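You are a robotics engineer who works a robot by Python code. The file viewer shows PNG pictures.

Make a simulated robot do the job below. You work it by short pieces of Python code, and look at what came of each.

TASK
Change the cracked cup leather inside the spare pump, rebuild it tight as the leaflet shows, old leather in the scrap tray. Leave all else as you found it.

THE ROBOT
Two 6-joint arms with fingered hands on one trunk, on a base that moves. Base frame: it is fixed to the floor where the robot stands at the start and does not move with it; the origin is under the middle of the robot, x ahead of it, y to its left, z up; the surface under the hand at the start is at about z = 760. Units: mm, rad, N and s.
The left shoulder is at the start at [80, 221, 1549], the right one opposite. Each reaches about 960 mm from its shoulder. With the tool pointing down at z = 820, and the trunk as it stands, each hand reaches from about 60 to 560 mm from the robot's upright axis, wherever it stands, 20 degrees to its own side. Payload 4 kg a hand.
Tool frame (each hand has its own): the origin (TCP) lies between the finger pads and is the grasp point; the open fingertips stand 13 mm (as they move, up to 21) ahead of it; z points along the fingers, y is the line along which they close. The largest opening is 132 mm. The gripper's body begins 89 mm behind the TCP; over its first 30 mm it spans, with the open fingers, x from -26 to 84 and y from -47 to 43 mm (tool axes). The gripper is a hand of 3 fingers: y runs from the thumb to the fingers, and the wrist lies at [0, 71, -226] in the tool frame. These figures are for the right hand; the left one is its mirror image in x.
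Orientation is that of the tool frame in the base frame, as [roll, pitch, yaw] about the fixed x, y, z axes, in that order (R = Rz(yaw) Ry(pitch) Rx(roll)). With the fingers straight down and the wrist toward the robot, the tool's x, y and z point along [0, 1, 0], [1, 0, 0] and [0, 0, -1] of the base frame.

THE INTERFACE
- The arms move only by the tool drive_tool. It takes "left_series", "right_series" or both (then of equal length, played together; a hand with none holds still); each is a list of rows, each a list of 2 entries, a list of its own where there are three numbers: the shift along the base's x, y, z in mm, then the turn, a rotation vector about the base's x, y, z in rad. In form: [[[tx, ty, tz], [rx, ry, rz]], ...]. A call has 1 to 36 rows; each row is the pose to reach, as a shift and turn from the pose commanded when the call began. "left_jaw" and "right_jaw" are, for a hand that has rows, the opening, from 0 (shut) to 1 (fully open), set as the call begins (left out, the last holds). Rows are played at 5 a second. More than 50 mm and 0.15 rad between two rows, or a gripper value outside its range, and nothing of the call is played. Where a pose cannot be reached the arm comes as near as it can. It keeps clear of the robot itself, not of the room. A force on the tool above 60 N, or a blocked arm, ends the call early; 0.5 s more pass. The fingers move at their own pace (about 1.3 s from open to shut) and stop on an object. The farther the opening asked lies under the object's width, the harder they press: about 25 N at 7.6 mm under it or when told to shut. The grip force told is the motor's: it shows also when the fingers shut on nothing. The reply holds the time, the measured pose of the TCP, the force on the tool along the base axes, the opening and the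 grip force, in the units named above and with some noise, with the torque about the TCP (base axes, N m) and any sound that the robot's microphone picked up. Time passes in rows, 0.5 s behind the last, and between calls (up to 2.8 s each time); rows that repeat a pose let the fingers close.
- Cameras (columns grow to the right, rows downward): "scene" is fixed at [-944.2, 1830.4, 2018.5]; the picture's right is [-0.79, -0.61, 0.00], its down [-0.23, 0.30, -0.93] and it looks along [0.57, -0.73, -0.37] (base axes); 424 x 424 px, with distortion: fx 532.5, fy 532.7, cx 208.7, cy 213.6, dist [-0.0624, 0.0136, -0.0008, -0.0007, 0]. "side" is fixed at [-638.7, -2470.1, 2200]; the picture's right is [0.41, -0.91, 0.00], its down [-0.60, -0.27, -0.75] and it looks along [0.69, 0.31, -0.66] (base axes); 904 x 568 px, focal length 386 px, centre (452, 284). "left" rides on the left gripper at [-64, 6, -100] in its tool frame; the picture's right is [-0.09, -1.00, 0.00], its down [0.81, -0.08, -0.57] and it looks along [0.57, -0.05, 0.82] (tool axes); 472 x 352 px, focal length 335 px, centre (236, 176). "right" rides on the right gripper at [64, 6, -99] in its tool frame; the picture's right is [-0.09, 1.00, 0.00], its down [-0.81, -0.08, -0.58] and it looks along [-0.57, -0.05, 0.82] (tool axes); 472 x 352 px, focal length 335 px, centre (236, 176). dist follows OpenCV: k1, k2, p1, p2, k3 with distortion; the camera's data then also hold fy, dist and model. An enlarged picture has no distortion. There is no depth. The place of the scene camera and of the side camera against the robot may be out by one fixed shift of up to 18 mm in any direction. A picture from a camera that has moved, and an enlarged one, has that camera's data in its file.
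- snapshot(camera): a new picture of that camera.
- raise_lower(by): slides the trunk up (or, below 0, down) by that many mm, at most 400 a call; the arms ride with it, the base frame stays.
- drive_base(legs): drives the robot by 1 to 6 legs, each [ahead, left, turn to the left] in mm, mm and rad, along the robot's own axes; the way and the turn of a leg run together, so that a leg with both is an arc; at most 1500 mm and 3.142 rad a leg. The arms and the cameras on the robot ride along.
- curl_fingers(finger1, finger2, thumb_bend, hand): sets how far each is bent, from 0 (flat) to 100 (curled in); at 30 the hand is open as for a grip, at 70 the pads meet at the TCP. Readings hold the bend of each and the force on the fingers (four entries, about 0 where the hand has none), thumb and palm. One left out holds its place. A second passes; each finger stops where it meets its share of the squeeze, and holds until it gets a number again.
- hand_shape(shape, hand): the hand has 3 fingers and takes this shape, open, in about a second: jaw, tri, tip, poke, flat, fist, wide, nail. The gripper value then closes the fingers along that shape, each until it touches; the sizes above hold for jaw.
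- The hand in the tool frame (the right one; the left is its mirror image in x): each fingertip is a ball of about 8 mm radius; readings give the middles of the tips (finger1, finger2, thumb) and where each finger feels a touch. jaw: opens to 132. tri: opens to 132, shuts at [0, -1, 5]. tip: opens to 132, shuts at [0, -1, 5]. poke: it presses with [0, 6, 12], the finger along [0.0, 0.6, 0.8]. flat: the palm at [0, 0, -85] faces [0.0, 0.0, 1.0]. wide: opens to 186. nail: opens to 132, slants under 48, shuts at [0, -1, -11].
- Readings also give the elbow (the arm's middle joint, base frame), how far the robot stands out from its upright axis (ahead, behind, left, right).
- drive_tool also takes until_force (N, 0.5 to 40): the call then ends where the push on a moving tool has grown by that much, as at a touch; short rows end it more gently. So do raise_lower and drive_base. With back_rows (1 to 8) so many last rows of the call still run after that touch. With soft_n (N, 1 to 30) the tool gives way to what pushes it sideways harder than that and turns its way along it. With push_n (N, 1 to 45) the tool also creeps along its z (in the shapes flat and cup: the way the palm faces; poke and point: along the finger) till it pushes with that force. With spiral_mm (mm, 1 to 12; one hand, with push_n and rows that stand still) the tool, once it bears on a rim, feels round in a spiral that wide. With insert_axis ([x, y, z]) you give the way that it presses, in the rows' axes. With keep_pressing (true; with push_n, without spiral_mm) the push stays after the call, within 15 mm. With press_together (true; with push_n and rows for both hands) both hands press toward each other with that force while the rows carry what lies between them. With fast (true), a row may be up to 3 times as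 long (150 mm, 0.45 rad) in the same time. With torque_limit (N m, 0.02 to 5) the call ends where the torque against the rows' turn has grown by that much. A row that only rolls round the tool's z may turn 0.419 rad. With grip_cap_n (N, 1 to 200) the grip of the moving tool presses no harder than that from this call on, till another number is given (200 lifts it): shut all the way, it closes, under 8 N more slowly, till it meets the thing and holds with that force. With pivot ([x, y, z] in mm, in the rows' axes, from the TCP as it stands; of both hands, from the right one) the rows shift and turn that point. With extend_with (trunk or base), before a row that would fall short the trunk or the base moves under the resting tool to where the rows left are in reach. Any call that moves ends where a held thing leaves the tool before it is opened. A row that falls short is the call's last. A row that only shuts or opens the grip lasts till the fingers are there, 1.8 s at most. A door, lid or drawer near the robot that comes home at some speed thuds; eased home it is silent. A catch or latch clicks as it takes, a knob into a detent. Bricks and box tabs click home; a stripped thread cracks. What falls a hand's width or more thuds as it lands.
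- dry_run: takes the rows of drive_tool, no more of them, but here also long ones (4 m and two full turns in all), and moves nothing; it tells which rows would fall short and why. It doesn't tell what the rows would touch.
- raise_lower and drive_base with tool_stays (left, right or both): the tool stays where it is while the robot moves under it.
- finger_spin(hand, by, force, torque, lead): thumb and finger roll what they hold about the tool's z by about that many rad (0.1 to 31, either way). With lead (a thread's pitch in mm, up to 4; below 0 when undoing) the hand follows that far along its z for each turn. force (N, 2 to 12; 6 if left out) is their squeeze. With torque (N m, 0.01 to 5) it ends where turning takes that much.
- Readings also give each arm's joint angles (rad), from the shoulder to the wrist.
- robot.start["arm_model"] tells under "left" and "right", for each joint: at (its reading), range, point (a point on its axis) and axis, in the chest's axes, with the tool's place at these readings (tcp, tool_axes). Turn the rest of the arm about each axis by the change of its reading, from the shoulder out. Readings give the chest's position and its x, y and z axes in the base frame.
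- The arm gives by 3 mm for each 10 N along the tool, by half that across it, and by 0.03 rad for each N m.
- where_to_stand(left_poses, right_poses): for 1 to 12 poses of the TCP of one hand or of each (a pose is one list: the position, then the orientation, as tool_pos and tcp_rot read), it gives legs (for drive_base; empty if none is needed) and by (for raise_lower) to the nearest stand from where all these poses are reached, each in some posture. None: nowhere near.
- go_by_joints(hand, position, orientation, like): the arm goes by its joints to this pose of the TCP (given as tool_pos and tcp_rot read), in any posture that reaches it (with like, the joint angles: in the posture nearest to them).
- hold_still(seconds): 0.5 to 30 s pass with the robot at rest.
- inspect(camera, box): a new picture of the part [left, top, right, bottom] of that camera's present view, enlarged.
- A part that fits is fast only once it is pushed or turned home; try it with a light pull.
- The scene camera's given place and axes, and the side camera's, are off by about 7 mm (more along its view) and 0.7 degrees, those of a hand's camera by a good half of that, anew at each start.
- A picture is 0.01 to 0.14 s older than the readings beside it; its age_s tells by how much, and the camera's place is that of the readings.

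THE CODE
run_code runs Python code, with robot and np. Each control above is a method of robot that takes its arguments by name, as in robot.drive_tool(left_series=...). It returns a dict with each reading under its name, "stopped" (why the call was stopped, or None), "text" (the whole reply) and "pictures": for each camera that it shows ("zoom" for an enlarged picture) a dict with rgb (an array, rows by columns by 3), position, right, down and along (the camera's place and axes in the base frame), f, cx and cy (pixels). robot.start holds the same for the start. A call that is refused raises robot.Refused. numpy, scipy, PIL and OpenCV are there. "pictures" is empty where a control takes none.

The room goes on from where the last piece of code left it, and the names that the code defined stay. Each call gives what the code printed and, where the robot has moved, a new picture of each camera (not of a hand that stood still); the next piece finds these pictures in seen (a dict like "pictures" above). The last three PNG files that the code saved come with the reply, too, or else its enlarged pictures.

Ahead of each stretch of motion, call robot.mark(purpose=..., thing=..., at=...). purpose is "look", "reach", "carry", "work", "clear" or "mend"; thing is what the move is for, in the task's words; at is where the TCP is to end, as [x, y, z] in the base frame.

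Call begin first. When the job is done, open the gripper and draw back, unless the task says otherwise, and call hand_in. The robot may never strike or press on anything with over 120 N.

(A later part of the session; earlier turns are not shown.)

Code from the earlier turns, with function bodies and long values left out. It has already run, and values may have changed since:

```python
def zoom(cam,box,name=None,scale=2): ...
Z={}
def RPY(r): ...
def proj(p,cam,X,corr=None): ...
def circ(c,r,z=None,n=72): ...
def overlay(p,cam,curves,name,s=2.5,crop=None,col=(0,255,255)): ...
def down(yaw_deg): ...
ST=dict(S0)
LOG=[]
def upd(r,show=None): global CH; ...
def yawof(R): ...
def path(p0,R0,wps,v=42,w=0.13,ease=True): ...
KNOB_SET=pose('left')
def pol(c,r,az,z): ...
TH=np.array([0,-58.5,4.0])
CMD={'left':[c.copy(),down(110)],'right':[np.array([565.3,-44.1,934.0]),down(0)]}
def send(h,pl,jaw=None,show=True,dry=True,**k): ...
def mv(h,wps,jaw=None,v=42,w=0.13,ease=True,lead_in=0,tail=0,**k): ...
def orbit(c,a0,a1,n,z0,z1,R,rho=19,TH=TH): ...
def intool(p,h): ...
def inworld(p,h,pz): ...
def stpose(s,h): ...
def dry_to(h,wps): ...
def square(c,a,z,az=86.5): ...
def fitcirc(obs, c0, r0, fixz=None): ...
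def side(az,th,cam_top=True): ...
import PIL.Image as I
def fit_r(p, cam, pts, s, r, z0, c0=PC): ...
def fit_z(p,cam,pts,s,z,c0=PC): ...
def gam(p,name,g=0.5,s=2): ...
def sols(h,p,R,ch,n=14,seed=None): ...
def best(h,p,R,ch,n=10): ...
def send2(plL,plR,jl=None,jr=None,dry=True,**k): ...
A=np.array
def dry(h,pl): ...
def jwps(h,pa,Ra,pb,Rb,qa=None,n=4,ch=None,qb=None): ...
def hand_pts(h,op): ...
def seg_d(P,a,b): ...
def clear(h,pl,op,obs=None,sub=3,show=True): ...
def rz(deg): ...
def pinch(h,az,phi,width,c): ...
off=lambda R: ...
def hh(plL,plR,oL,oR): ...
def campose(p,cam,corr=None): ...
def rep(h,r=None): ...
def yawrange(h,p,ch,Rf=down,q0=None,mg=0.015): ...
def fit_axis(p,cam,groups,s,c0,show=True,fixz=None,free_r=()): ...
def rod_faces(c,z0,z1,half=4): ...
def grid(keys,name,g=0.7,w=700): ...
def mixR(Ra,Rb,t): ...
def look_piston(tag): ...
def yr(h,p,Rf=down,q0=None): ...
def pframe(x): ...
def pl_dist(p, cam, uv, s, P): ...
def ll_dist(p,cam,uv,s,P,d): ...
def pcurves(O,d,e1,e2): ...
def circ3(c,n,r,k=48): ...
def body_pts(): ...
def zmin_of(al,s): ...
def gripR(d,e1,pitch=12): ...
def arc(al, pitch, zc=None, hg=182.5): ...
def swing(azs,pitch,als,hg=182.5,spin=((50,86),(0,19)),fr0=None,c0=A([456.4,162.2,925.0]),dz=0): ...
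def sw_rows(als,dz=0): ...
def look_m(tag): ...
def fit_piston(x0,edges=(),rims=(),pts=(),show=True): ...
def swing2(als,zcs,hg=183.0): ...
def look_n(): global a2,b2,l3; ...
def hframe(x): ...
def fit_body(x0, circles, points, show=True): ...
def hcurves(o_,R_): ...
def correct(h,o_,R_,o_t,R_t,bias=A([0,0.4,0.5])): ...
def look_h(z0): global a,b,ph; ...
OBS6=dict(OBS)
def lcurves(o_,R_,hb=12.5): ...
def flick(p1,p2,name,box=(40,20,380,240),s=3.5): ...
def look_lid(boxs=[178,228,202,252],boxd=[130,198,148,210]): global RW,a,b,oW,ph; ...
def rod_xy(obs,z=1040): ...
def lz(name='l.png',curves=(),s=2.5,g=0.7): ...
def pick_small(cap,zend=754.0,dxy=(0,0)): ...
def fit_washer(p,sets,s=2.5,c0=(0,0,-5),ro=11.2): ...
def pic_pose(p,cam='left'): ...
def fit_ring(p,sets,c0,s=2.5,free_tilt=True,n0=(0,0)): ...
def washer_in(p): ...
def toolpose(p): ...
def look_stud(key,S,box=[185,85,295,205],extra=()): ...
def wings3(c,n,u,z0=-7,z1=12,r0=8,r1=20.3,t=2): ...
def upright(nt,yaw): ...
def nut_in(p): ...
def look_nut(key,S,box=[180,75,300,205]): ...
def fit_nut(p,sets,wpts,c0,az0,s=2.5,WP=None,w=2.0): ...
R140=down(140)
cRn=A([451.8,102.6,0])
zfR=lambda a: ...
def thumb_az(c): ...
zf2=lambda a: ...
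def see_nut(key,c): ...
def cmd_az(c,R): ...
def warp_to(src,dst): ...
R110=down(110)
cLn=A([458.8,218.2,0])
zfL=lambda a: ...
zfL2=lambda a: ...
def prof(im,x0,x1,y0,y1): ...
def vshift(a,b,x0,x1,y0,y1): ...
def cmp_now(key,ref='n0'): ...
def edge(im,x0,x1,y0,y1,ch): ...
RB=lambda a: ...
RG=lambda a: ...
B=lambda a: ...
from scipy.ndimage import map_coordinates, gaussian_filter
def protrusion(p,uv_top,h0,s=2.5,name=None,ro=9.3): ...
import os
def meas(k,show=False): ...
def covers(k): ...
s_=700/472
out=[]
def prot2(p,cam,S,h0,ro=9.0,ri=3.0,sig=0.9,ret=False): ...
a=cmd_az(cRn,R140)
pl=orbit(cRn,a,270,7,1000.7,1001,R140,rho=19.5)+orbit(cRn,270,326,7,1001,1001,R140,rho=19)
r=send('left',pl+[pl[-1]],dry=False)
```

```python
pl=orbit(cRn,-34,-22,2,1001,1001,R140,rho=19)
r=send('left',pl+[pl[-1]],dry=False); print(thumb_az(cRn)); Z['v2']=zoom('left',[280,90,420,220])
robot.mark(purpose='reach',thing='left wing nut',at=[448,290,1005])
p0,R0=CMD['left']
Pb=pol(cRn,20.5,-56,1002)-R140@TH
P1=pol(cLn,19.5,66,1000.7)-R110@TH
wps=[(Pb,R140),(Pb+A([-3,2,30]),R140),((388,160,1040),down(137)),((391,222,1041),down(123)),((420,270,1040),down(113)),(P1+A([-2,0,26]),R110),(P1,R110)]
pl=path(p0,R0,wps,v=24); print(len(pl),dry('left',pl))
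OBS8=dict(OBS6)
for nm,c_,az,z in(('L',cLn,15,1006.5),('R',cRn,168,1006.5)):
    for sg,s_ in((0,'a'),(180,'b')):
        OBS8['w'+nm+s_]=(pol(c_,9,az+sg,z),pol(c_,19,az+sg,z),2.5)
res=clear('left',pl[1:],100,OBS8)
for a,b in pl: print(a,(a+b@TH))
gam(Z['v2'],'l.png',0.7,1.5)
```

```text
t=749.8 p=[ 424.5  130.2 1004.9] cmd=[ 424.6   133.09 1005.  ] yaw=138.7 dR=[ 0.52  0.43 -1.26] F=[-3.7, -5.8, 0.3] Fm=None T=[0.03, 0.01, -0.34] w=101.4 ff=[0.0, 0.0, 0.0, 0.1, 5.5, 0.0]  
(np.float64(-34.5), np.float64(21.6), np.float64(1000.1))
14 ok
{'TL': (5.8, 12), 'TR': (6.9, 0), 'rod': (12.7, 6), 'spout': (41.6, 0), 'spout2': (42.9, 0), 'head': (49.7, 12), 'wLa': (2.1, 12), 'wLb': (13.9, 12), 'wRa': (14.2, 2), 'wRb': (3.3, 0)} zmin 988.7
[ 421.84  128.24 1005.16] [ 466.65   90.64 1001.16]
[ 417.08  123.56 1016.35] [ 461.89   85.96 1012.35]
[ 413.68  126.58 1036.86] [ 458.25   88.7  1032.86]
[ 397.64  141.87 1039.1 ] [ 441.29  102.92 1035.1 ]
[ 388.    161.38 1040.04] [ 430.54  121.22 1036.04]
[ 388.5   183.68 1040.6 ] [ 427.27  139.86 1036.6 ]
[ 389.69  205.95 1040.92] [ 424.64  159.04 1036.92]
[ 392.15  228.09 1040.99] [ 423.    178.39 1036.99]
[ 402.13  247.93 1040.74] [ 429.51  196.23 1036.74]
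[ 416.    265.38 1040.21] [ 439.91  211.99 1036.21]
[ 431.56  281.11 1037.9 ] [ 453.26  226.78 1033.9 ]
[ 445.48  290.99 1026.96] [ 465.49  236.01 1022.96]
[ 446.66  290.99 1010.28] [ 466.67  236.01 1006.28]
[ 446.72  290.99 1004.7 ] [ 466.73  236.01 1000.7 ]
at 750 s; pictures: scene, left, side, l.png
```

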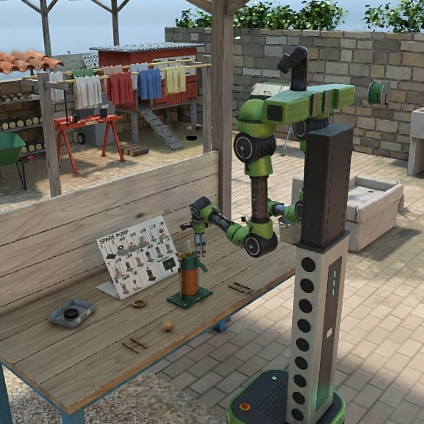

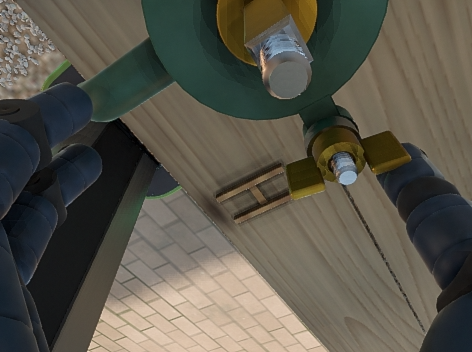

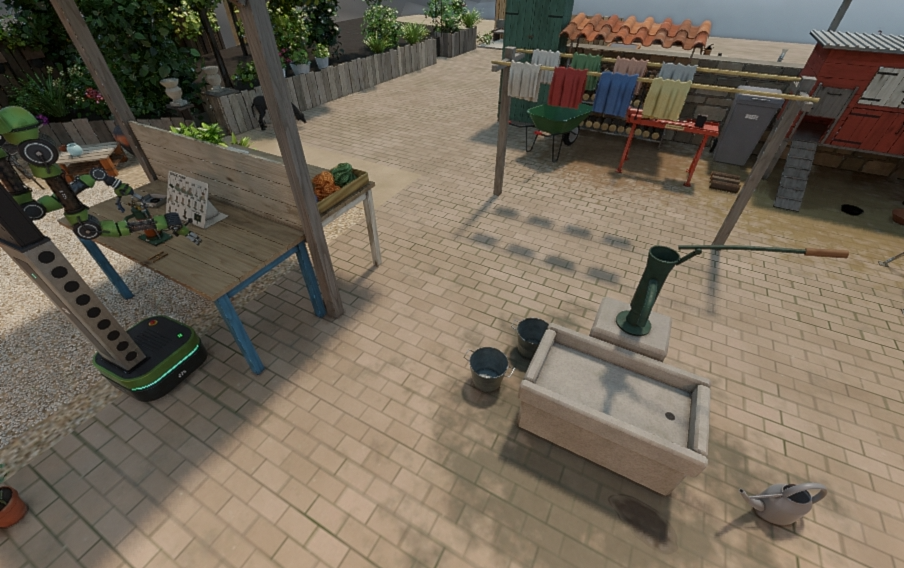

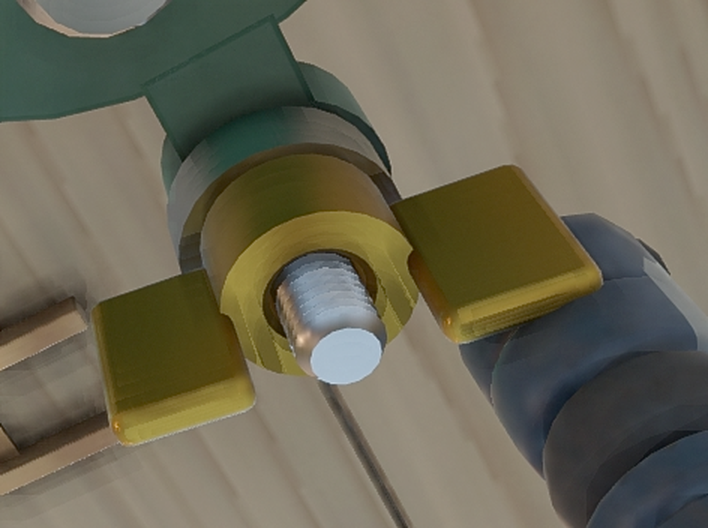

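```python
P1=pol(cLn,19.5,70,1000.7)-R110@TH
wps[-2]=(P1+A([-2,0,26]),R110); wps[-1]=(P1,R110)
r=mv('left',wps,v=24); print(thumb_az(cLn))
assert max(ST['left_finger forces'])<1.5
robot.mark(purpose='work',thing='left wing nut',at=[457,278,1005])
pl=orbit(cLn,70,0,12,1000.7,1000.7,R110)
r=send('left',pl+[pl[-1]],dry=False,until_force=14.0); print(r['stopped'],thumb_az(cLn),cmd_az(cLn,R110),r.get('heard')); rep('left')
p=see_nut('v3',cLn)
```

```text
t=753.0 p=[ 445.7  292.  1006.5] cmd=[ 445.46  291.5  1004.7 ] yaw=109.5 dR=[ 0.43  0.09 -0.54] F=[-0.8, -0.6, 0.5] Fm=None T=[-0.01, 0.01, -0.03] w=100.6 ff=[0.0, 0.0, 0.0, 0.1, 0.2, 0.0]  
(np.float64(72.4), np.float64(19.6), np.float64(1001.7))
t=756.2 p=[ 459.3  277.8 1004.2] cmd=[ 457.79  273.17 1004.7 ] yaw=109.9 dR=[ 0.75  0.21 -0.14] F=[-1.0, 12.7, -1.2] Fm=None T=[0.12, 0.06, 0.16] w=99.5 ff=[0.0, 0.0, 0.1, 0.1, 11.0, 0.0]  
None (np.float64(15.9), np.float64(21.1), np.float64(999.2)) -8.570757878470107e-14 None
{'bend': [40.0, 40.0, 40.0], 'finger forces': [0.0, 0.0, 0.1, 0.1, 11.0, 0.0], 'fingertips': [[-11.4, 58.6, 5.0], [12.7, 58.2, 4.7], [-0.3, -57.4, 4.2]], 'touch': [None, None, [4.2, -66.7, 5.4]], 'gripper_force': 0.1}
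at 756 s; pictures: scene, left, side, l.png, s.png
```

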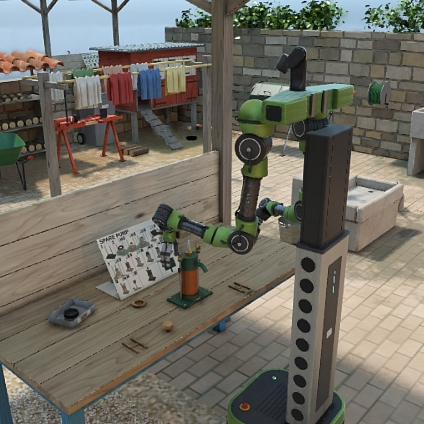

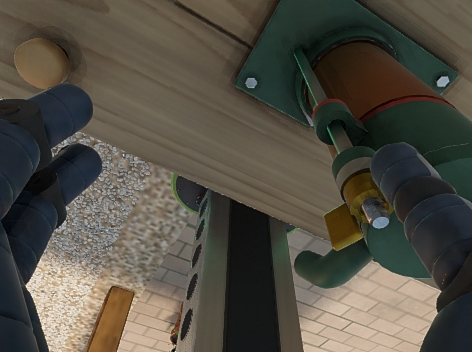

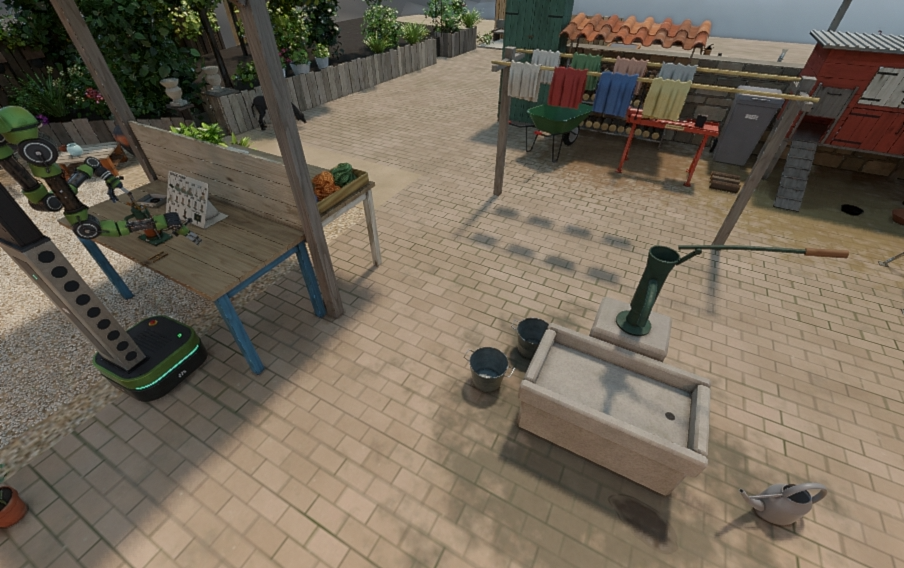

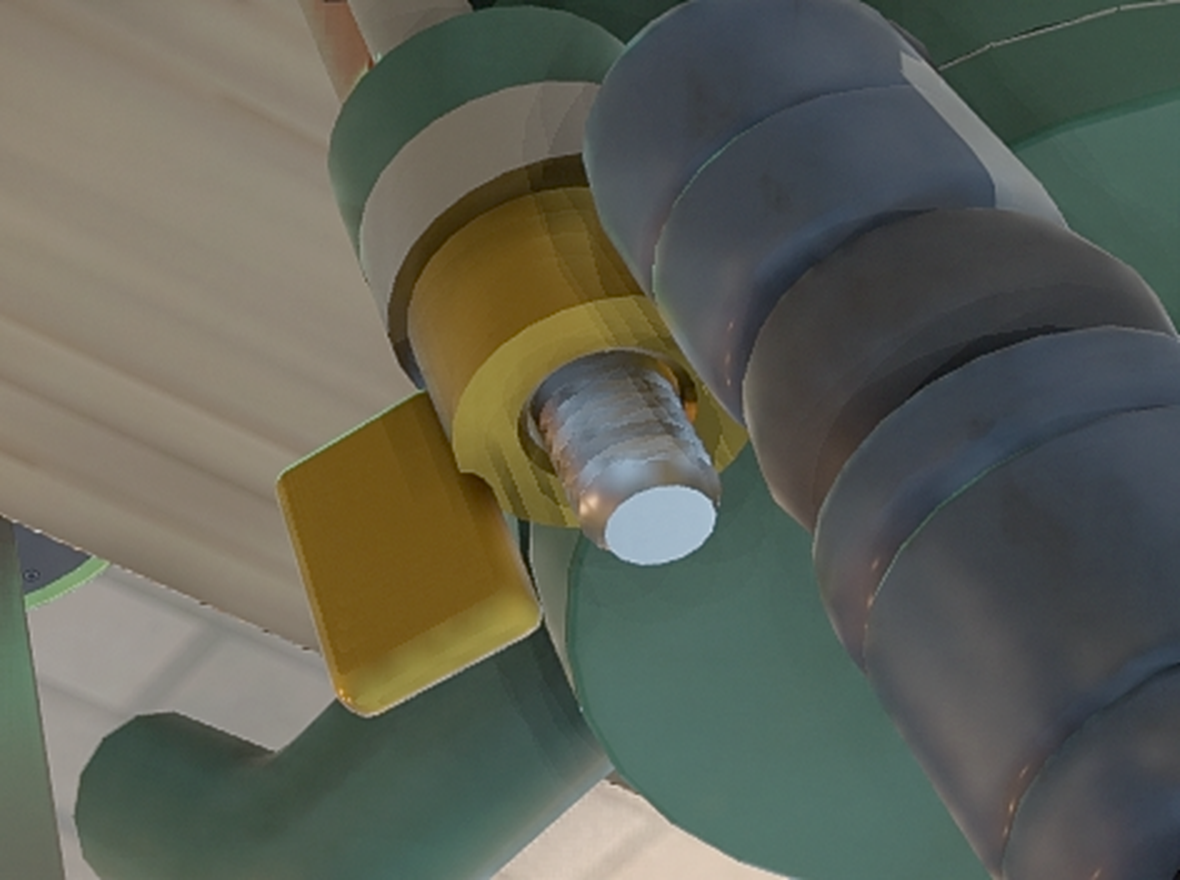

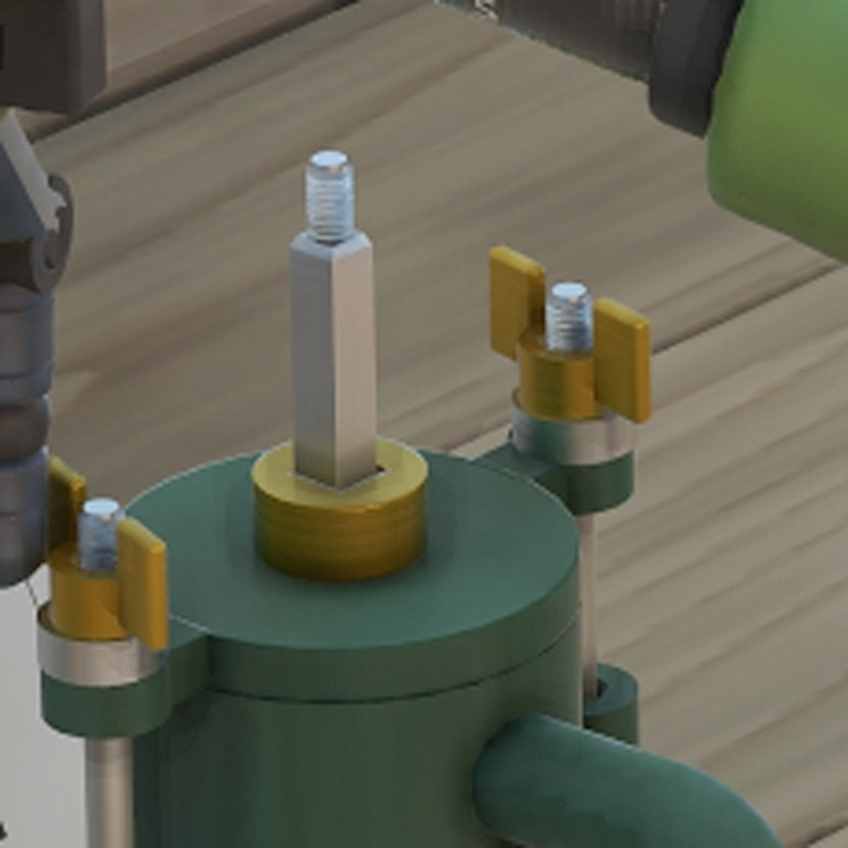

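```python
protrusion(Z['v3'],(660,525),9.9); protrusion(Z['v2'],(346,356),9.8,s=1.5)
robot.mark(purpose='reach',thing='right wing nut',at=[391,128,1005])
p0,R0=CMD['left']
Pb=pol(cLn,20,38,1002)-R110@TH
P1=pol(cRn,19.5,222,1000.7)-R140@TH; print(P1)
wps=[(Pb,R110),(Pb+A([-6,0,32]),R110),((418,260,1040),down(114)),((391,222,1041),down(123)),((382,152,1036),down(137)),(P1+A([-2,1,22]),R140),(P1,R140)]
pl=path(p0,R0,wps,v=24); print(len(pl),dry('left',pl))
OBS8=dict(OBS6)
for nm,c_,az,z in(('L',cLn,160,1006.5),('R',cRn,170,1006.5)):
    for sg,s_ in((0,'a'),(180,'b')):
        OBS8['w'+nm+s_]=(pol(c_,9,az+sg,z),pol(c_,19,az+sg,z),2.5)
res=clear('left',pl[1:],100,OBS8)
assert min(v[0] for v in res.values())>1.5
r=mv('left',wps,v=24); print(thumb_az(cRn))
assert max(ST['left_finger forces'])<1.5
robot.mark(purpose='work',thing='right wing nut',at=[388,143,1005])
pl=orbit(cRn,222,222-78,13,1000.7,1000.7,R140)
r=send('left',pl+[pl[-1]],dry=False,until_force=13.0); print(r['stopped'],thumb_az(cRn),cmd_az(cRn,R140),r.get('heard')); rep('left')
p=see_nut('v4',cRn)
```

```text
n 151 inl 135 x [ 459.01  216.19 1004.54    9.82    3.1     9.3 ]
n 164 inl 151 x [ 452.94   99.53 1004.29    9.83    3.09    9.3 ]
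[ 392.5   127.16 1004.7 ]
13 ok
{'TL': (6.9, 0), 'TR': (5.8, 11), 'rod': (14.7, 5), 'spout': (33.0, 11), 'spout2': (33.0, 11), 'head': (45.9, 11), 'wLa': (13.0, 0), 'wLb': (5.7, 0), 'wRa': (3.6, 10), 'wRb': (14.0, 11)} zmin 988.7
t=759.4 p=[ 392.3  126.9 1006.1] cmd=[ 392.5   127.16 1004.7 ] yaw=139.0 dR=[ 0.48  0.39 -0.98] F=[0.1, -0.2, 0.4] Fm=None T=[0.0, 0.02, 0.0] w=100.0 ff=[0.0, 0.1, 0.0, 0.0, 0.1, 0.1]  
(np.float64(-131.8), np.float64(21.5), np.float64(1001.5))
t=762.6 p=[ 388.7  143.6 1004.7] cmd=[ 388.13  145.62 1004.38] yaw=137.5 dR=[ 0.19  0.56 -2.53] F=[-0.5, -6.0, 1.1] Fm=None T=[-0.03, 0.01, -0.32] w=98.3 ff=[0.0, 0.0, 0.0, 0.1, 5.6, 0.0] STOP stopped in row 14 (left hand): the force on the tool changed by as muc 
stopped in row 14 (left hand): the force on the tool changed by as much as was asked; the commanded pose now lies on the row's line, as far along as the tool got (np.float64(171.6), np.float64(21.7), np.float64(1000.7)) 163.96209847115324 None
{'bend': [40.0, 40.0, 41.0], 'finger forces': [0.0, 0.0, 0.0, 0.1, 5.6, 0.0], 'fingertips': [[-11.4, 58.6, 5.0], [12.7, 58.2, 4.7], [-0.3, -56.3, 3.5]], 'touch': [None, None, [-7.4, -55.5, 0.2]], 'gripper_force': 0.1}
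at 763 s; pictures: scene, left, side, l.png, s.png
```

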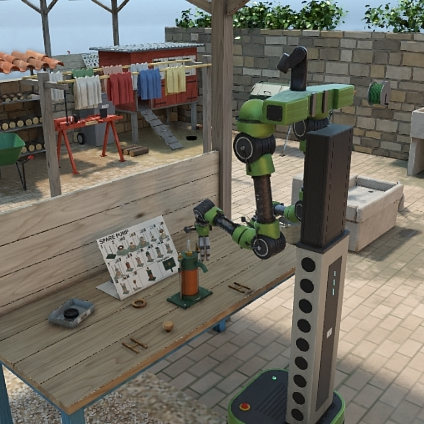

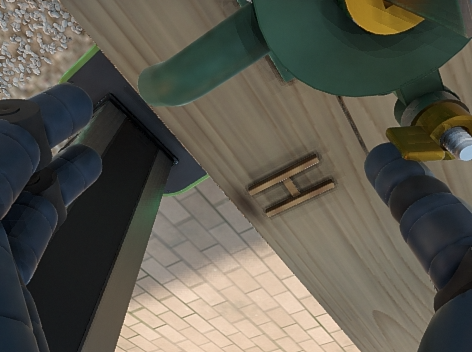

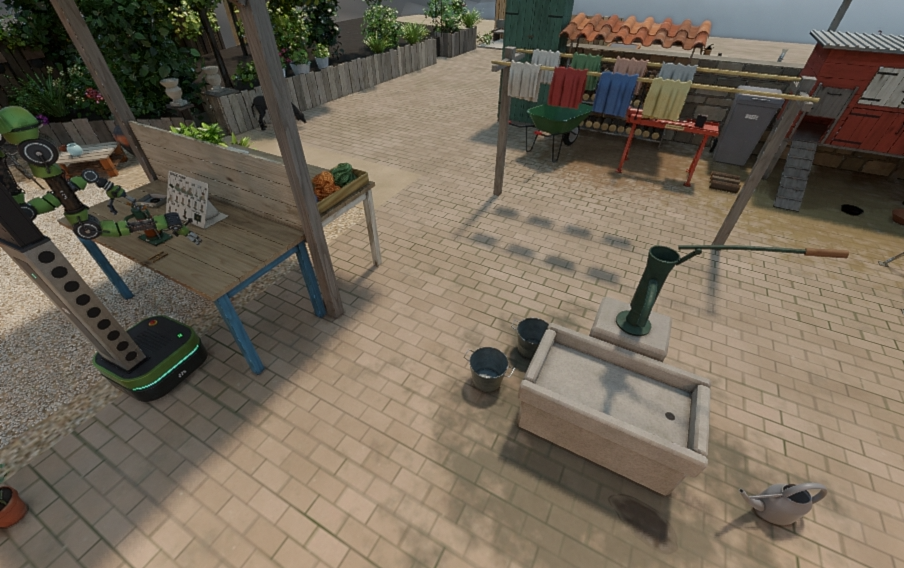

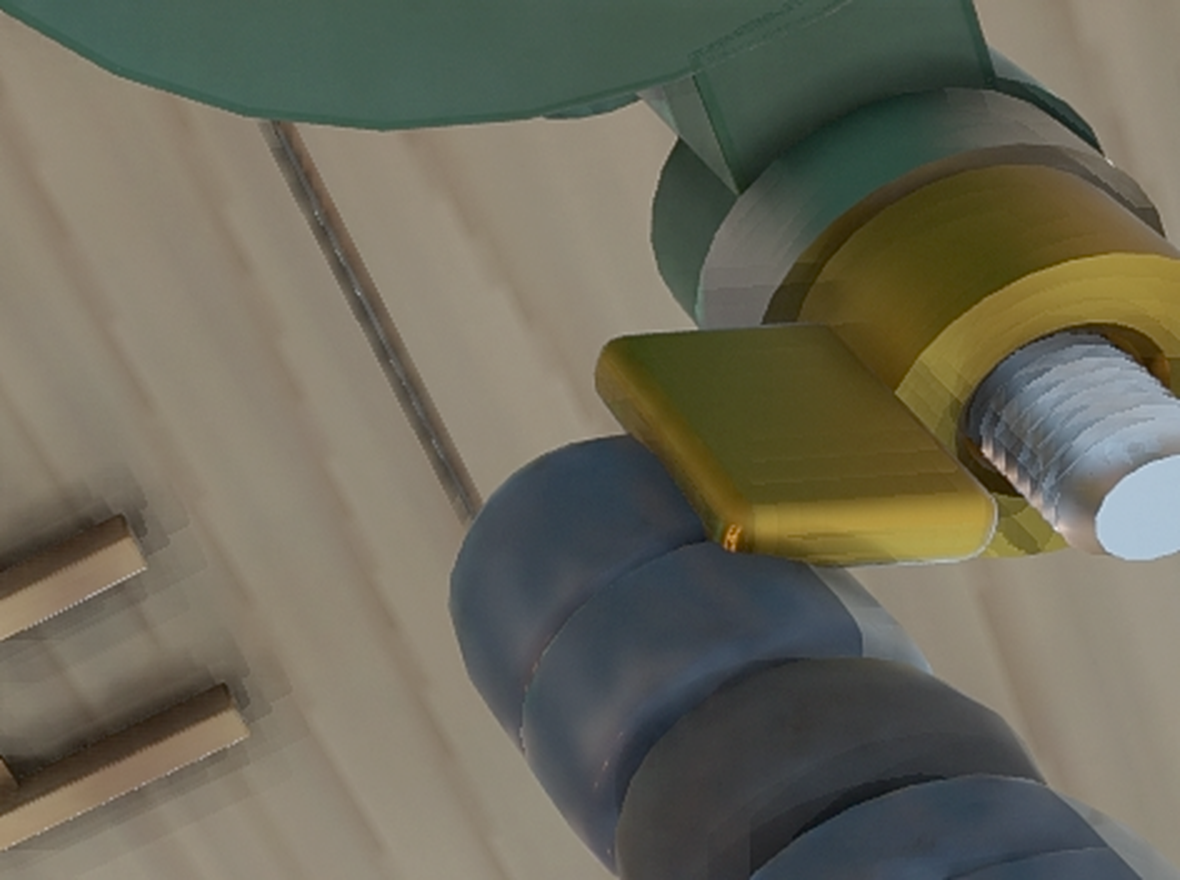

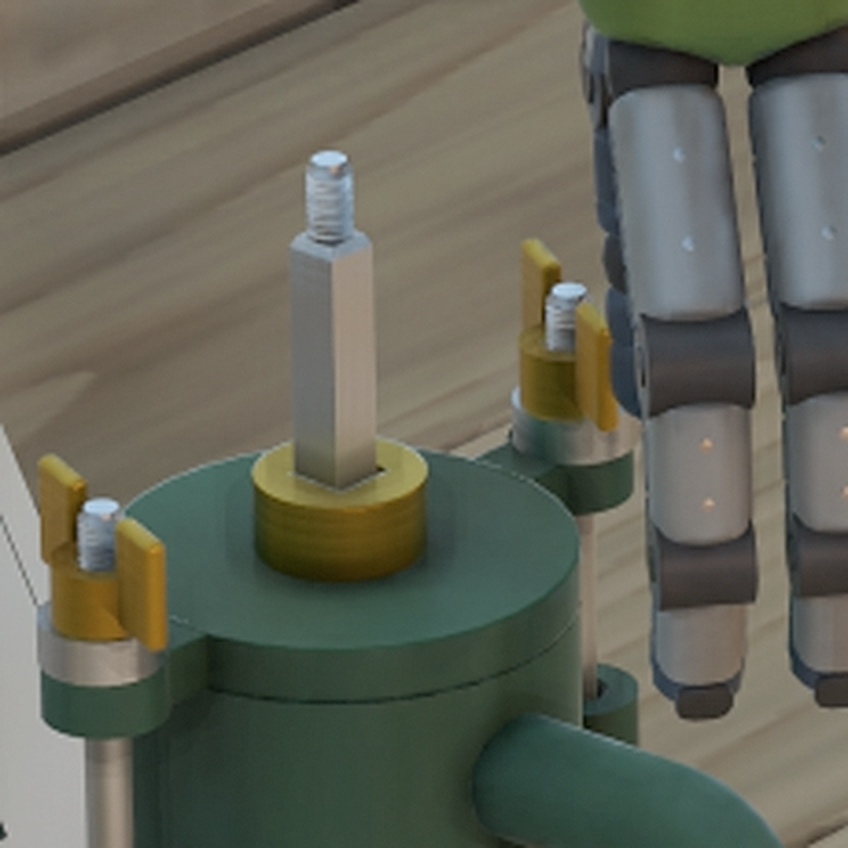

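```python
l=LOG[3]; print({k:l[k] for k in l if k in('fingers rolled','strokes','stopped','left_shape','heard')}); print(l['text'][:1500])
print(LOG[2]['left_shape'] if 'left_shape' in LOG[2] else None, LOG[4].get('left_shape'))
for i in range(36,53):
    l=LOG[i]; print(i,l['t'],l['left_tool_pos'],round(yawof(RPY(l['left_tcp_rot'])),1),l['left_grip_width'],l['left_contact_force'],l['left_torque'],l['left_touch'])
print([ (k,ST[k]) for k in ST if 'allow a turn' in k]); print(KNOB_SET)
grid(['k0','k1','k2','k3','k5','k6'],'g.png',w=500)
```

```text
{'stopped': None, 'left_shape': 'tip', 'fingers rolled': -4.189, 'strokes': 8}
t: 78.3
left_tool_pos: [454.5, 160.4, 1075.5]
left_tcp_rot: [3.133, -0.002, -2.41]
left_contact_force: [-0.5, 0.9, -0.9]
left_mean force: [-0.27, -0.22, 0.39]
left_torque: [0.0, 0.02, 0.01]
left_grip_width: 48.4
left_gripper_force: 0.0
left_shape: tip
left_bend: [55.0, 56.0, 55.0]
left_finger forces: [0.0, 0.1, 0.0, 0.0, 0.0, 0.0]
left_fingertips: [[-12.1, 31.8, 6.0], [11.6, 32.0, 4.5], [0.1, -32.8, 4.0]]
left_joint angles: [-0.031, -0.08, 0.0, 2.152, 0.478, -1.557, 2.454]
left_elbow: [86.9, 218.4, 1171.6]
right_tool_pos: [565.1, -44.2, 934.2]
right_tcp_rot: [-3.14, 0.002, 1.571]
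right_contact_force: [-0.5, -0.5, -0.1]
right_mean force: [0.06, -0.11, -0.17]
right_torque: [-0.02, -0.02, -0.02]
right_grip_width: 131.7
right_gripper_force: 0.1
right_shape: jaw
right_bend: [30.0, 30.0, 30.0]
right_finger forces: [0.1, 0.0, 0.1, 0.1, 0.0, 0.0]
right_fingertips: [[12.0, 73.4, 5.6], [-12.0, 74.0, 5.1], [-0.3, -74.3, 3.3]]
right_joint angles: [-0.307, 0.644, 0.0, 0.707, 0.216, -2.016, 0.333]
right_elbow: [322.4, -143.6, 1269.7]
trunk travel left (down, up): [-802.0, 38.0]
robot x, y, heading: [-0.5, 2.1, 0.001]
stands out: [699.0, 290.0, 295.0, 310.0]
chest position: [3.1, 1.1, 1549.9]
chest axes: [[1.0, 0.0, -0.0025], [0.0, 1.0, -0.0004], [0.0025, 0.0004, 1.0]]
fingers rolled: -4.189
strokes: 8
tip tip
Traceback (most recent call last):
  File "code293", line 4, in <module>
    l=LOG[i]; print(i,l['t'],l['left_tool_pos'],round(yawof(RPY(l['left_tcp_rot'])),1),l['left_grip_width'],l['left_contact_force'],l['left_torque'],l['left_touch'])
                                                                                                                                                     ~^^^^^^^^^^^^^^
KeyError: 'left_touch'
at 763 s; pictures: none, as the robot has not moved
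```

```python
for i in range(22,54):
    l=LOG[i]; print(i,l['t'],l['left_tool_pos'],round(yawof(RPY(l['left_tcp_rot'])),1),l['left_grip_width'],l['left_contact_force'],l['left_torque'],l.get('left_touch'),l.get('left_shape'))
print([ (k,ST[k]) for k in ST if 'allow a turn' in k]); print(KNOB_SET)
print(robot.start['arm_model']['left'])
grid(['k0','k1','k2','k3','k5','k6'],'g.png',w=500)
```

```text
22 126.1 [453.9, 162.8, 1073.3] 90.1 49.5 [-0.2, 0.6, -0.1] [0.01, 0.0, 0.03] None tip
23 128.7 [455.5, 158.1, 1072.4] 159.3 37.3 [2.7, -4.0, 0.7] [0.01, 0.02, 0.0] [[-10.6, 19.5, 5.0], [9.4, 17.5, 5.2], [-0.5, -21.6, 4.0]] tip
24 131.8 [454.8, 160.0, 1072.6] 90.4 50.2 [0.3, 0.4, -0.6] [-0.02, 0.01, -0.01] None tip
25 134.3 [455.1, 158.2, 1072.4] 159.4 36.5 [1.7, -2.9, 0.6] [-0.01, 0.01, -0.07] [[-10.3, 19.5, 5.8], [7.7, 18.9, 4.5], [-0.6, -21.5, 4.3]] tip
26 137.0 [454.5, 160.2, 1073.4] 90.3 50.5 [-0.6, 1.0, 0.3] [-0.01, 0.0, 0.01] None tip
27 139.5 [455.4, 160.3, 1073.2] 159.2 36.1 [2.3, -1.1, 0.5] [-0.01, 0.0, -0.02] [[-8.5, 19.0, 5.4], [9.2, 18.8, 5.0], [0.6, -20.3, 3.6]] tip
28 142.3 [453.3, 160.5, 1073.3] 90.3 51.0 [-0.3, -0.2, -0.3] [-0.04, 0.05, 0.0] None tip
29 144.7 [455.6, 159.3, 1072.2] 159.4 36.0 [1.3, -0.7, 0.0] [0.0, 0.06, -0.02] [[-9.7, 19.4, 5.8], [8.7, 18.9, 5.0], [-1.1, -21.1, 4.8]] tip
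30 147.5 [454.5, 160.6, 1073.3] 90.3 49.5 [-0.4, -0.2, 0.0] [-0.01, 0.0, 0.01] None tip
31 150.0 [456.0, 159.7, 1073.4] 159.2 37.6 [4.2, -2.3, -0.3] [0.0, -0.02, -0.04] [[-8.5, 20.2, 4.8], [9.2, 19.3, 4.7], [-0.7, -20.9, 4.5]] tip
32 153.2 [452.8, 160.6, 1072.5] 90.1 49.2 [-0.5, -0.1, 0.0] [0.03, 0.0, 0.01] None tip
33 155.9 [456.2, 158.9, 1073.0] 159.1 37.3 [3.9, -4.8, -1.9] [-0.03, 0.01, -0.03] [[-10.1, 19.7, 5.3], [8.6, 18.4, 5.5], [-0.4, -20.5, 4.6]] tip
34 159.4 [454.7, 160.7, 1072.8] 90.1 50.1 [0.4, 1.1, 0.1] [-0.01, 0.03, 0.01] None tip
35 162.2 [455.2, 159.6, 1073.4] 159.3 36.4 [1.2, -1.8, 0.6] [-0.01, 0.01, -0.06] [[-10.1, 19.5, 5.8], [7.7, 18.3, 5.1], [0.5, -21.2, 3.3]] tip
36 164.8 [453.0, 160.3, 1075.1] 90.0 50.6 [-0.3, -0.9, 0.3] [-0.02, 0.0, 0.01] None tip
37 167.7 [454.0, 159.4, 1074.1] 159.3 36.1 [2.6, -2.9, 0.0] [0.01, 0.01, -0.01] [[-9.5, 19.7, 6.0], [8.6, 18.1, 4.9], [0.0, -21.1, 3.7]] tip
38 170.8 [453.9, 161.6, 1074.6] 90.0 50.7 [-0.8, 0.9, -0.8] [0.0, 0.01, -0.03] None tip
39 173.3 [454.1, 158.3, 1073.1] 159.5 36.8 [1.0, -2.7, 1.5] [0.04, 0.05, -0.06] [[-8.6, 20.2, 6.0], [9.3, 17.9, 5.0], [-1.1, -20.9, 4.0]] tip
40 176.1 [453.0, 161.6, 1074.2] 90.1 50.9 [0.3, -0.1, 0.6] [-0.02, -0.02, -0.02] None tip
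41 178.7 [455.9, 160.1, 1073.6] 159.2 36.5 [0.6, -4.1, 0.0] [-0.05, 0.03, -0.06] [[-9.2, 20.5, 6.1], [9.4, 19.0, 4.8], [-1.0, -19.7, 4.1]] tip
42 182.2 [454.9, 161.5, 1074.8] 90.1 49.8 [0.4, -0.6, -0.5] [-0.01, 0.0, 0.01] None tip
43 184.8 [454.8, 160.0, 1074.9] 159.4 36.8 [3.4, -2.0, -0.2] [0.01, 0.02, -0.06] [[-10.1, 19.5, 4.9], [8.9, 18.4, 5.8], [-0.1, -20.2, 4.8]] tip
44 188.0 [454.1, 161.2, 1075.1] 90.3 50.1 [-1.0, 0.1, 0.0] [0.03, 0.01, -0.02] None tip
45 190.6 [454.6, 159.6, 1074.6] 159.3 36.1 [0.2, -5.3, -1.1] [0.01, 0.04, -0.07] [[-9.4, 20.3, 5.5], [7.8, 18.4, 4.9], [0.1, -21.1, 4.5]] tip
46 194.2 [453.5, 161.2, 1076.8] 90.0 50.2 [1.0, 0.1, -0.8] [-0.01, 0.03, 0.0] None tip
47 196.8 [454.4, 158.4, 1075.9] 159.4 37.3 [2.6, -1.9, -0.2] [-0.01, 0.0, -0.03] [[-9.8, 19.3, 4.7], [7.6, 19.4, 4.5], [-0.4, -21.2, 4.5]] tip
48 199.6 [454.3, 161.8, 1075.1] 90.1 50.0 [-0.3, 0.9, 0.0] [0.0, -0.01, -0.01] None tip
49 202.2 [455.7, 161.3, 1076.6] 159.3 37.7 [0.7, -0.9, -1.1] [-0.01, -0.04, 0.02] [[-9.0, 20.7, 4.8], [9.2, 20.3, 4.9], [-1.4, -20.3, 4.1]] tip
50 203.8 [455.5, 160.1, 1104.4] 159.1 37.8 [-0.1, -0.5, -0.6] [-0.02, -0.07, 0.04] [[-9.7, 21.5, 5.6], [9.3, 19.3, 5.3], [-1.0, -19.7, 4.0]] tip
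51 207.1 [349.5, 429.2, 806.6] 150.4 37.6 [0.7, 0.2, -0.4] [0.03, -0.01, 0.03] [[-8.7, 20.3, 5.2], [9.1, 19.5, 5.8], [-1.4, -19.7, 3.7]] tip
52 209.3 [348.2, 430.2, 790.9] 150.1 37.0 [-0.8, -0.7, 0.3] [0.0, -0.01, -0.01] [[-9.2, 20.0, 6.0], [8.9, 18.0, 5.0], [-0.5, -21.3, 4.4]] tip
53 213.3 [456.9, 286.6, 1033.1] 110.2 99.8 [0.0, 0.0, -0.6] [-0.02, 0.0, -0.01] None tip
[("left joints allow a turn about the tool's z of", [1.222, -0.349]), ("right joints allow a turn about the tool's z of", [1.396, -4.363])]
(array([348.2, 430.2, 790.9]), array([[-0.5 , -0.87, -0.01],
       [-0.87,  0.5 ,  0.  ],
       [ 0.  ,  0.01, -1.  ]]))
{'at': [0.0, 0.67946, 0.0, 0.64193, -0.00017, -2.01725, -0.00017], 'range': [[-1.8675, 1.8675], [-1.15192, 2.16421], [0.0, 0.0], [0.03491, 2.56563], [-2.86234, 2.86234], [-2.00713, 2.00713], [-3.00197, 3.00197]], 'point': [[74.3, 220.0, 104.1], [74.6, 220.1, 0.5], [145.6, 220.1, -86.8], [340.7, 220.2, -266.4], [437.6, 220.2, -329.9], [663.2, 220.2, -386.5], [618.5, 220.3, -440.4]], 'axis': [[-0.0035, -0.0005, 1.0], [0.0, -1.0, -0.0005], [0.0, 0.0, 0.0], [0.0, -1.0, -0.0005], [-0.9699, -0.0001, 0.2435], [-0.0001, -1.0, -0.0007], [0.6384, -0.0006, 0.7697]], 'slides': [False, False, False, False, False, False, False], 'tcp': [593.7, 220.4, -612.6], 'tool_axes': [[0.0003, 1.0, 0.0005], [1.0, -0.0003, 0.0057], [0.0057, 0.0005, -1.0]]}
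at 763 s; pictures: g.png
```

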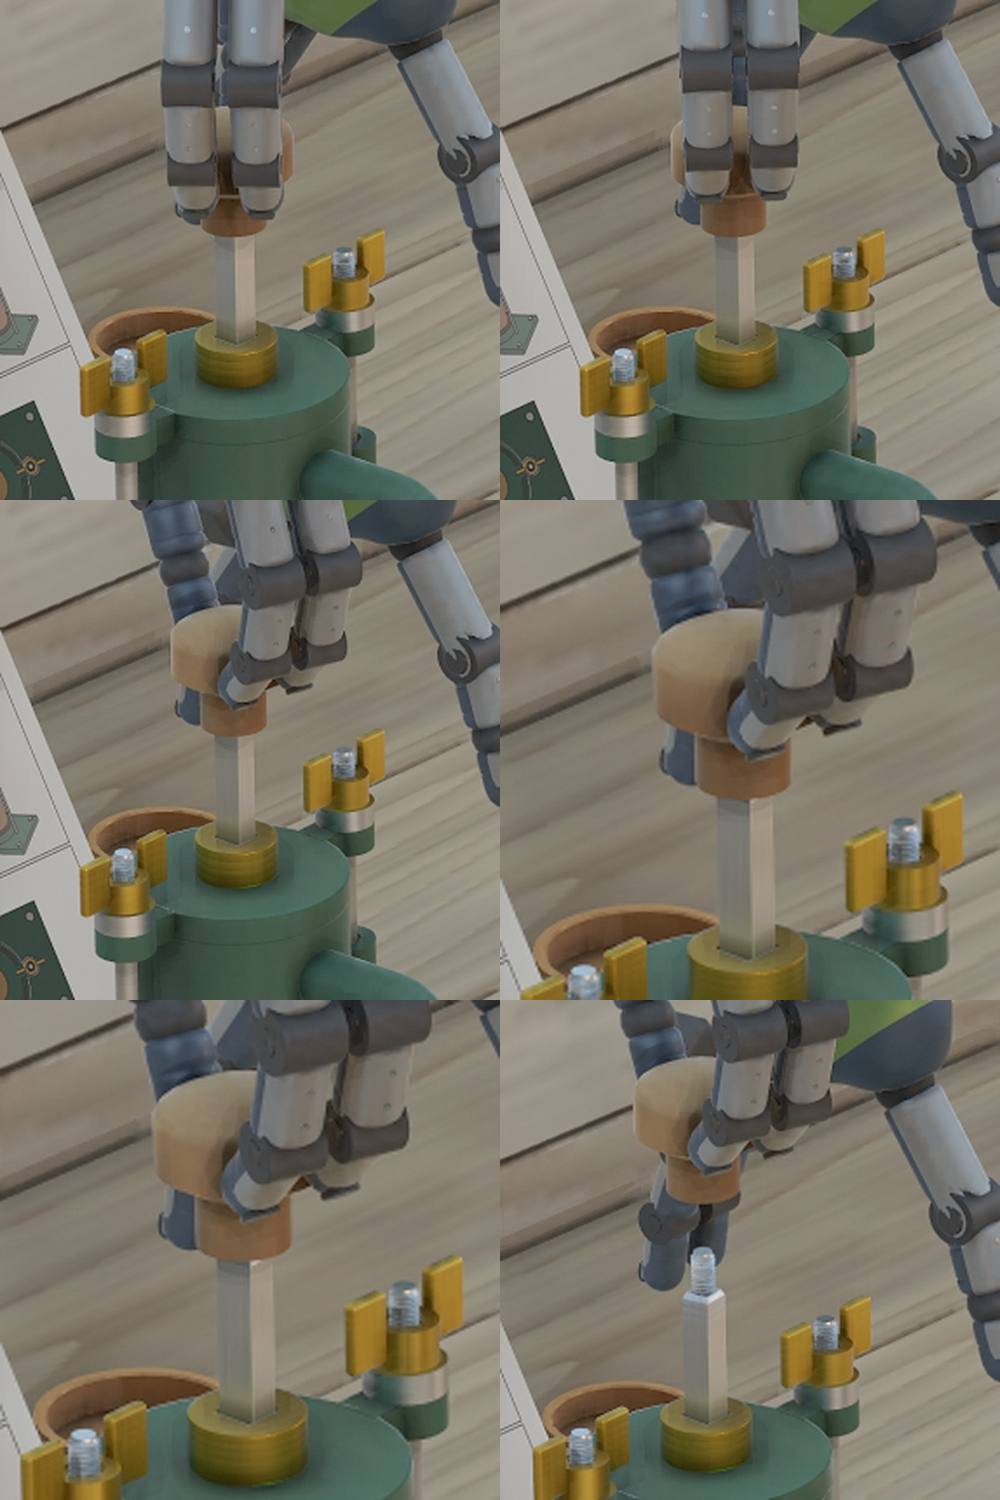

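```python
R158=down(158); KB=A([348.2,430.2,0]); 
robot.mark(purpose='reach',thing='knob',at=[348,430,791])
p0,R0=CMD['left']
Pb=pol(cRn,21,196,1002)-R140@TH
wps=[(Pb,R140),(Pb+A([-3,4,30]),R140),((384,190,1042),R140),((385,290,1020),down(143)),((365,395,925),down(152)),((KB[0],KB[1],838),R158)]
pl=path(p0,R0,wps,v=36); print(len(pl),dry('left',pl))
OBS8=dict(OBS6)
for nm,c_,az,z in(('L',cLn,160,1006.5),('R',cRn,148,1006.5)):
    for sg,s_ in((0,'a'),(180,'b')):
        OBS8['w'+nm+s_]=(pol(c_,9,az+sg,z),pol(c_,19,az+sg,z),2.5)
res=clear('left',pl[1:],100,OBS8)
for a,b in pl: print(a,(a+b@TH))
print(dry('left',path(p0,R0,wps+[((KB[0],KB[1],790),R158)],v=36)))
```

```text
15 ok
{'TL': (23.1, 4), 'TR': (17.2, 0), 'rod': (9.3, 3), 'spout': (58.9, 0), 'spout2': (58.9, 0), 'head': (51.7, 3), 'wLa': (8.1, 4), 'wLb': (30.7, 4), 'wRa': (9.3, 1), 'wRb': (23.3, 0)} zmin 822.0
[ 387.35  137.26 1005.01] [ 432.16   99.66 1001.01]
[ 384.32  136.42 1027.89] [ 429.14   98.82 1023.89]
[ 383.88  163.05 1040.79] [ 428.69  125.45 1036.79]
[ 384.04  196.74 1041.86] [ 428.99  159.29 1037.86]
[ 384.41  230.17 1037.62] [ 429.98  193.48 1033.62]
[ 384.83  262.83 1029.27] [ 431.    226.91 1025.27]
[ 384.95  294.66 1018.14] [ 431.88  259.73 1014.14]
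[ 382.43  323.8  1001.5 ] [430.66 290.69 997.5 ]
[377.69 349.53 980.26] [427.06 318.13 976.26]
[371.93 372.31 956.09] [422.35 342.65 952.09]
[365.93 392.14 929.5 ] [417.41 364.35 925.5 ]
[360.15 408.41 900.55] [412.67 382.64 896.55]
[354.24 421.13 869.9 ] [407.67 397.3  865.9 ]
[349.72 428.29 846.07] [403.77 405.9  842.07]
[348.2 430.2 838. ] [402.44 408.29 834.  ]
ok
at 763 s; pictures: scene, side
```

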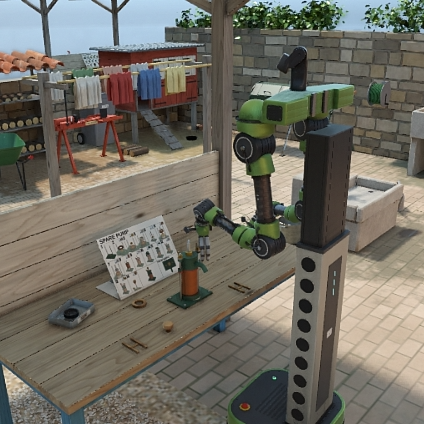

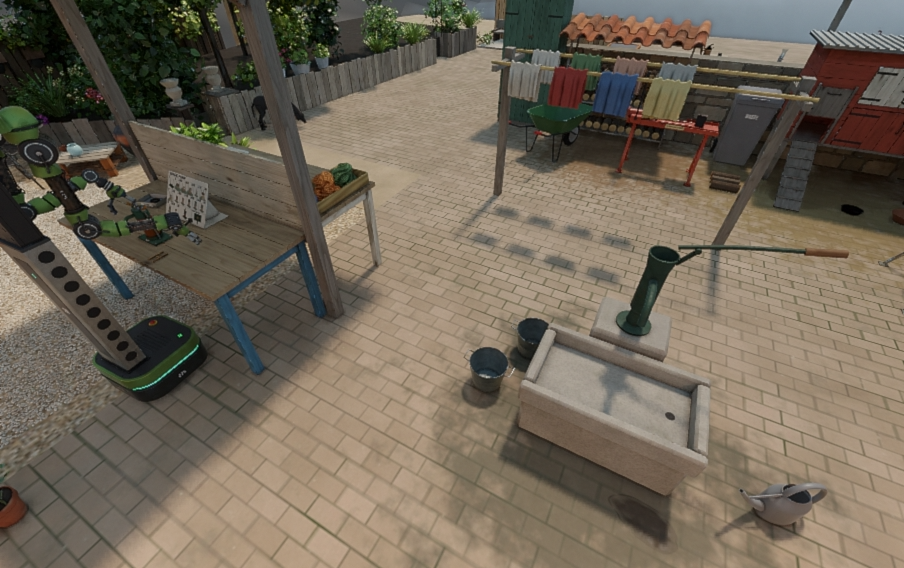

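```python
wps=[(Pb,R140),(Pb+A([-5,4,30]),R140),((378,190,1044),R140),((380,290,1024),down(143)),((365,395,925),down(152)),((KB[0],KB[1],838),R158)]
r=mv('left',wps,v=36)
r=upd(robot.hand_shape(shape='tip',hand='left'),'left')
Z['ka']=p=zoom('left',[150,20,330,200]); q=dict(p); q['rgb']=np.clip((q['rgb']/255.)**.6*255,0,255).astype(np.uint8)
overlay(q,'left',[circ(KB,22,793.3),circ(KB,22,780)],'l.png')
Z['kas']=zoom('scene',[176,236,208,268]); gam(Z['kas'],'s.png',0.8,2)
```

```text
t=766.1 p=[346.9 431.6 838. ] cmd=[348.2 430.2 838. ] yaw=155.9 dR=[-0.29  0.35 -2.08] F=[0.3, 0.9, -0.6] Fm=None T=[-0.01, -0.04, 0.0] w=99.3 ff=[0.1, 0.0, 0.0, 0.0, 0.1, 0.0]  
t=767.0 stop=None p=[347.1 431.5 838.2] yaw=156.0 z=[-0.01 -0.   -1.  ] F=[0.2, 0.0, 0.5] T=[0.02, 0.02, -0.01] w=130.5 gf=0.0 ff=[0.0, 0.1, 0.0, 0.1, 0.1, 0.1] q=[ 0.86 -0.13  1.49  0.71 -1.23  1.66] chz=1550.2 []
at 767 s; pictures: scene, left, side, l.png, s.png
```

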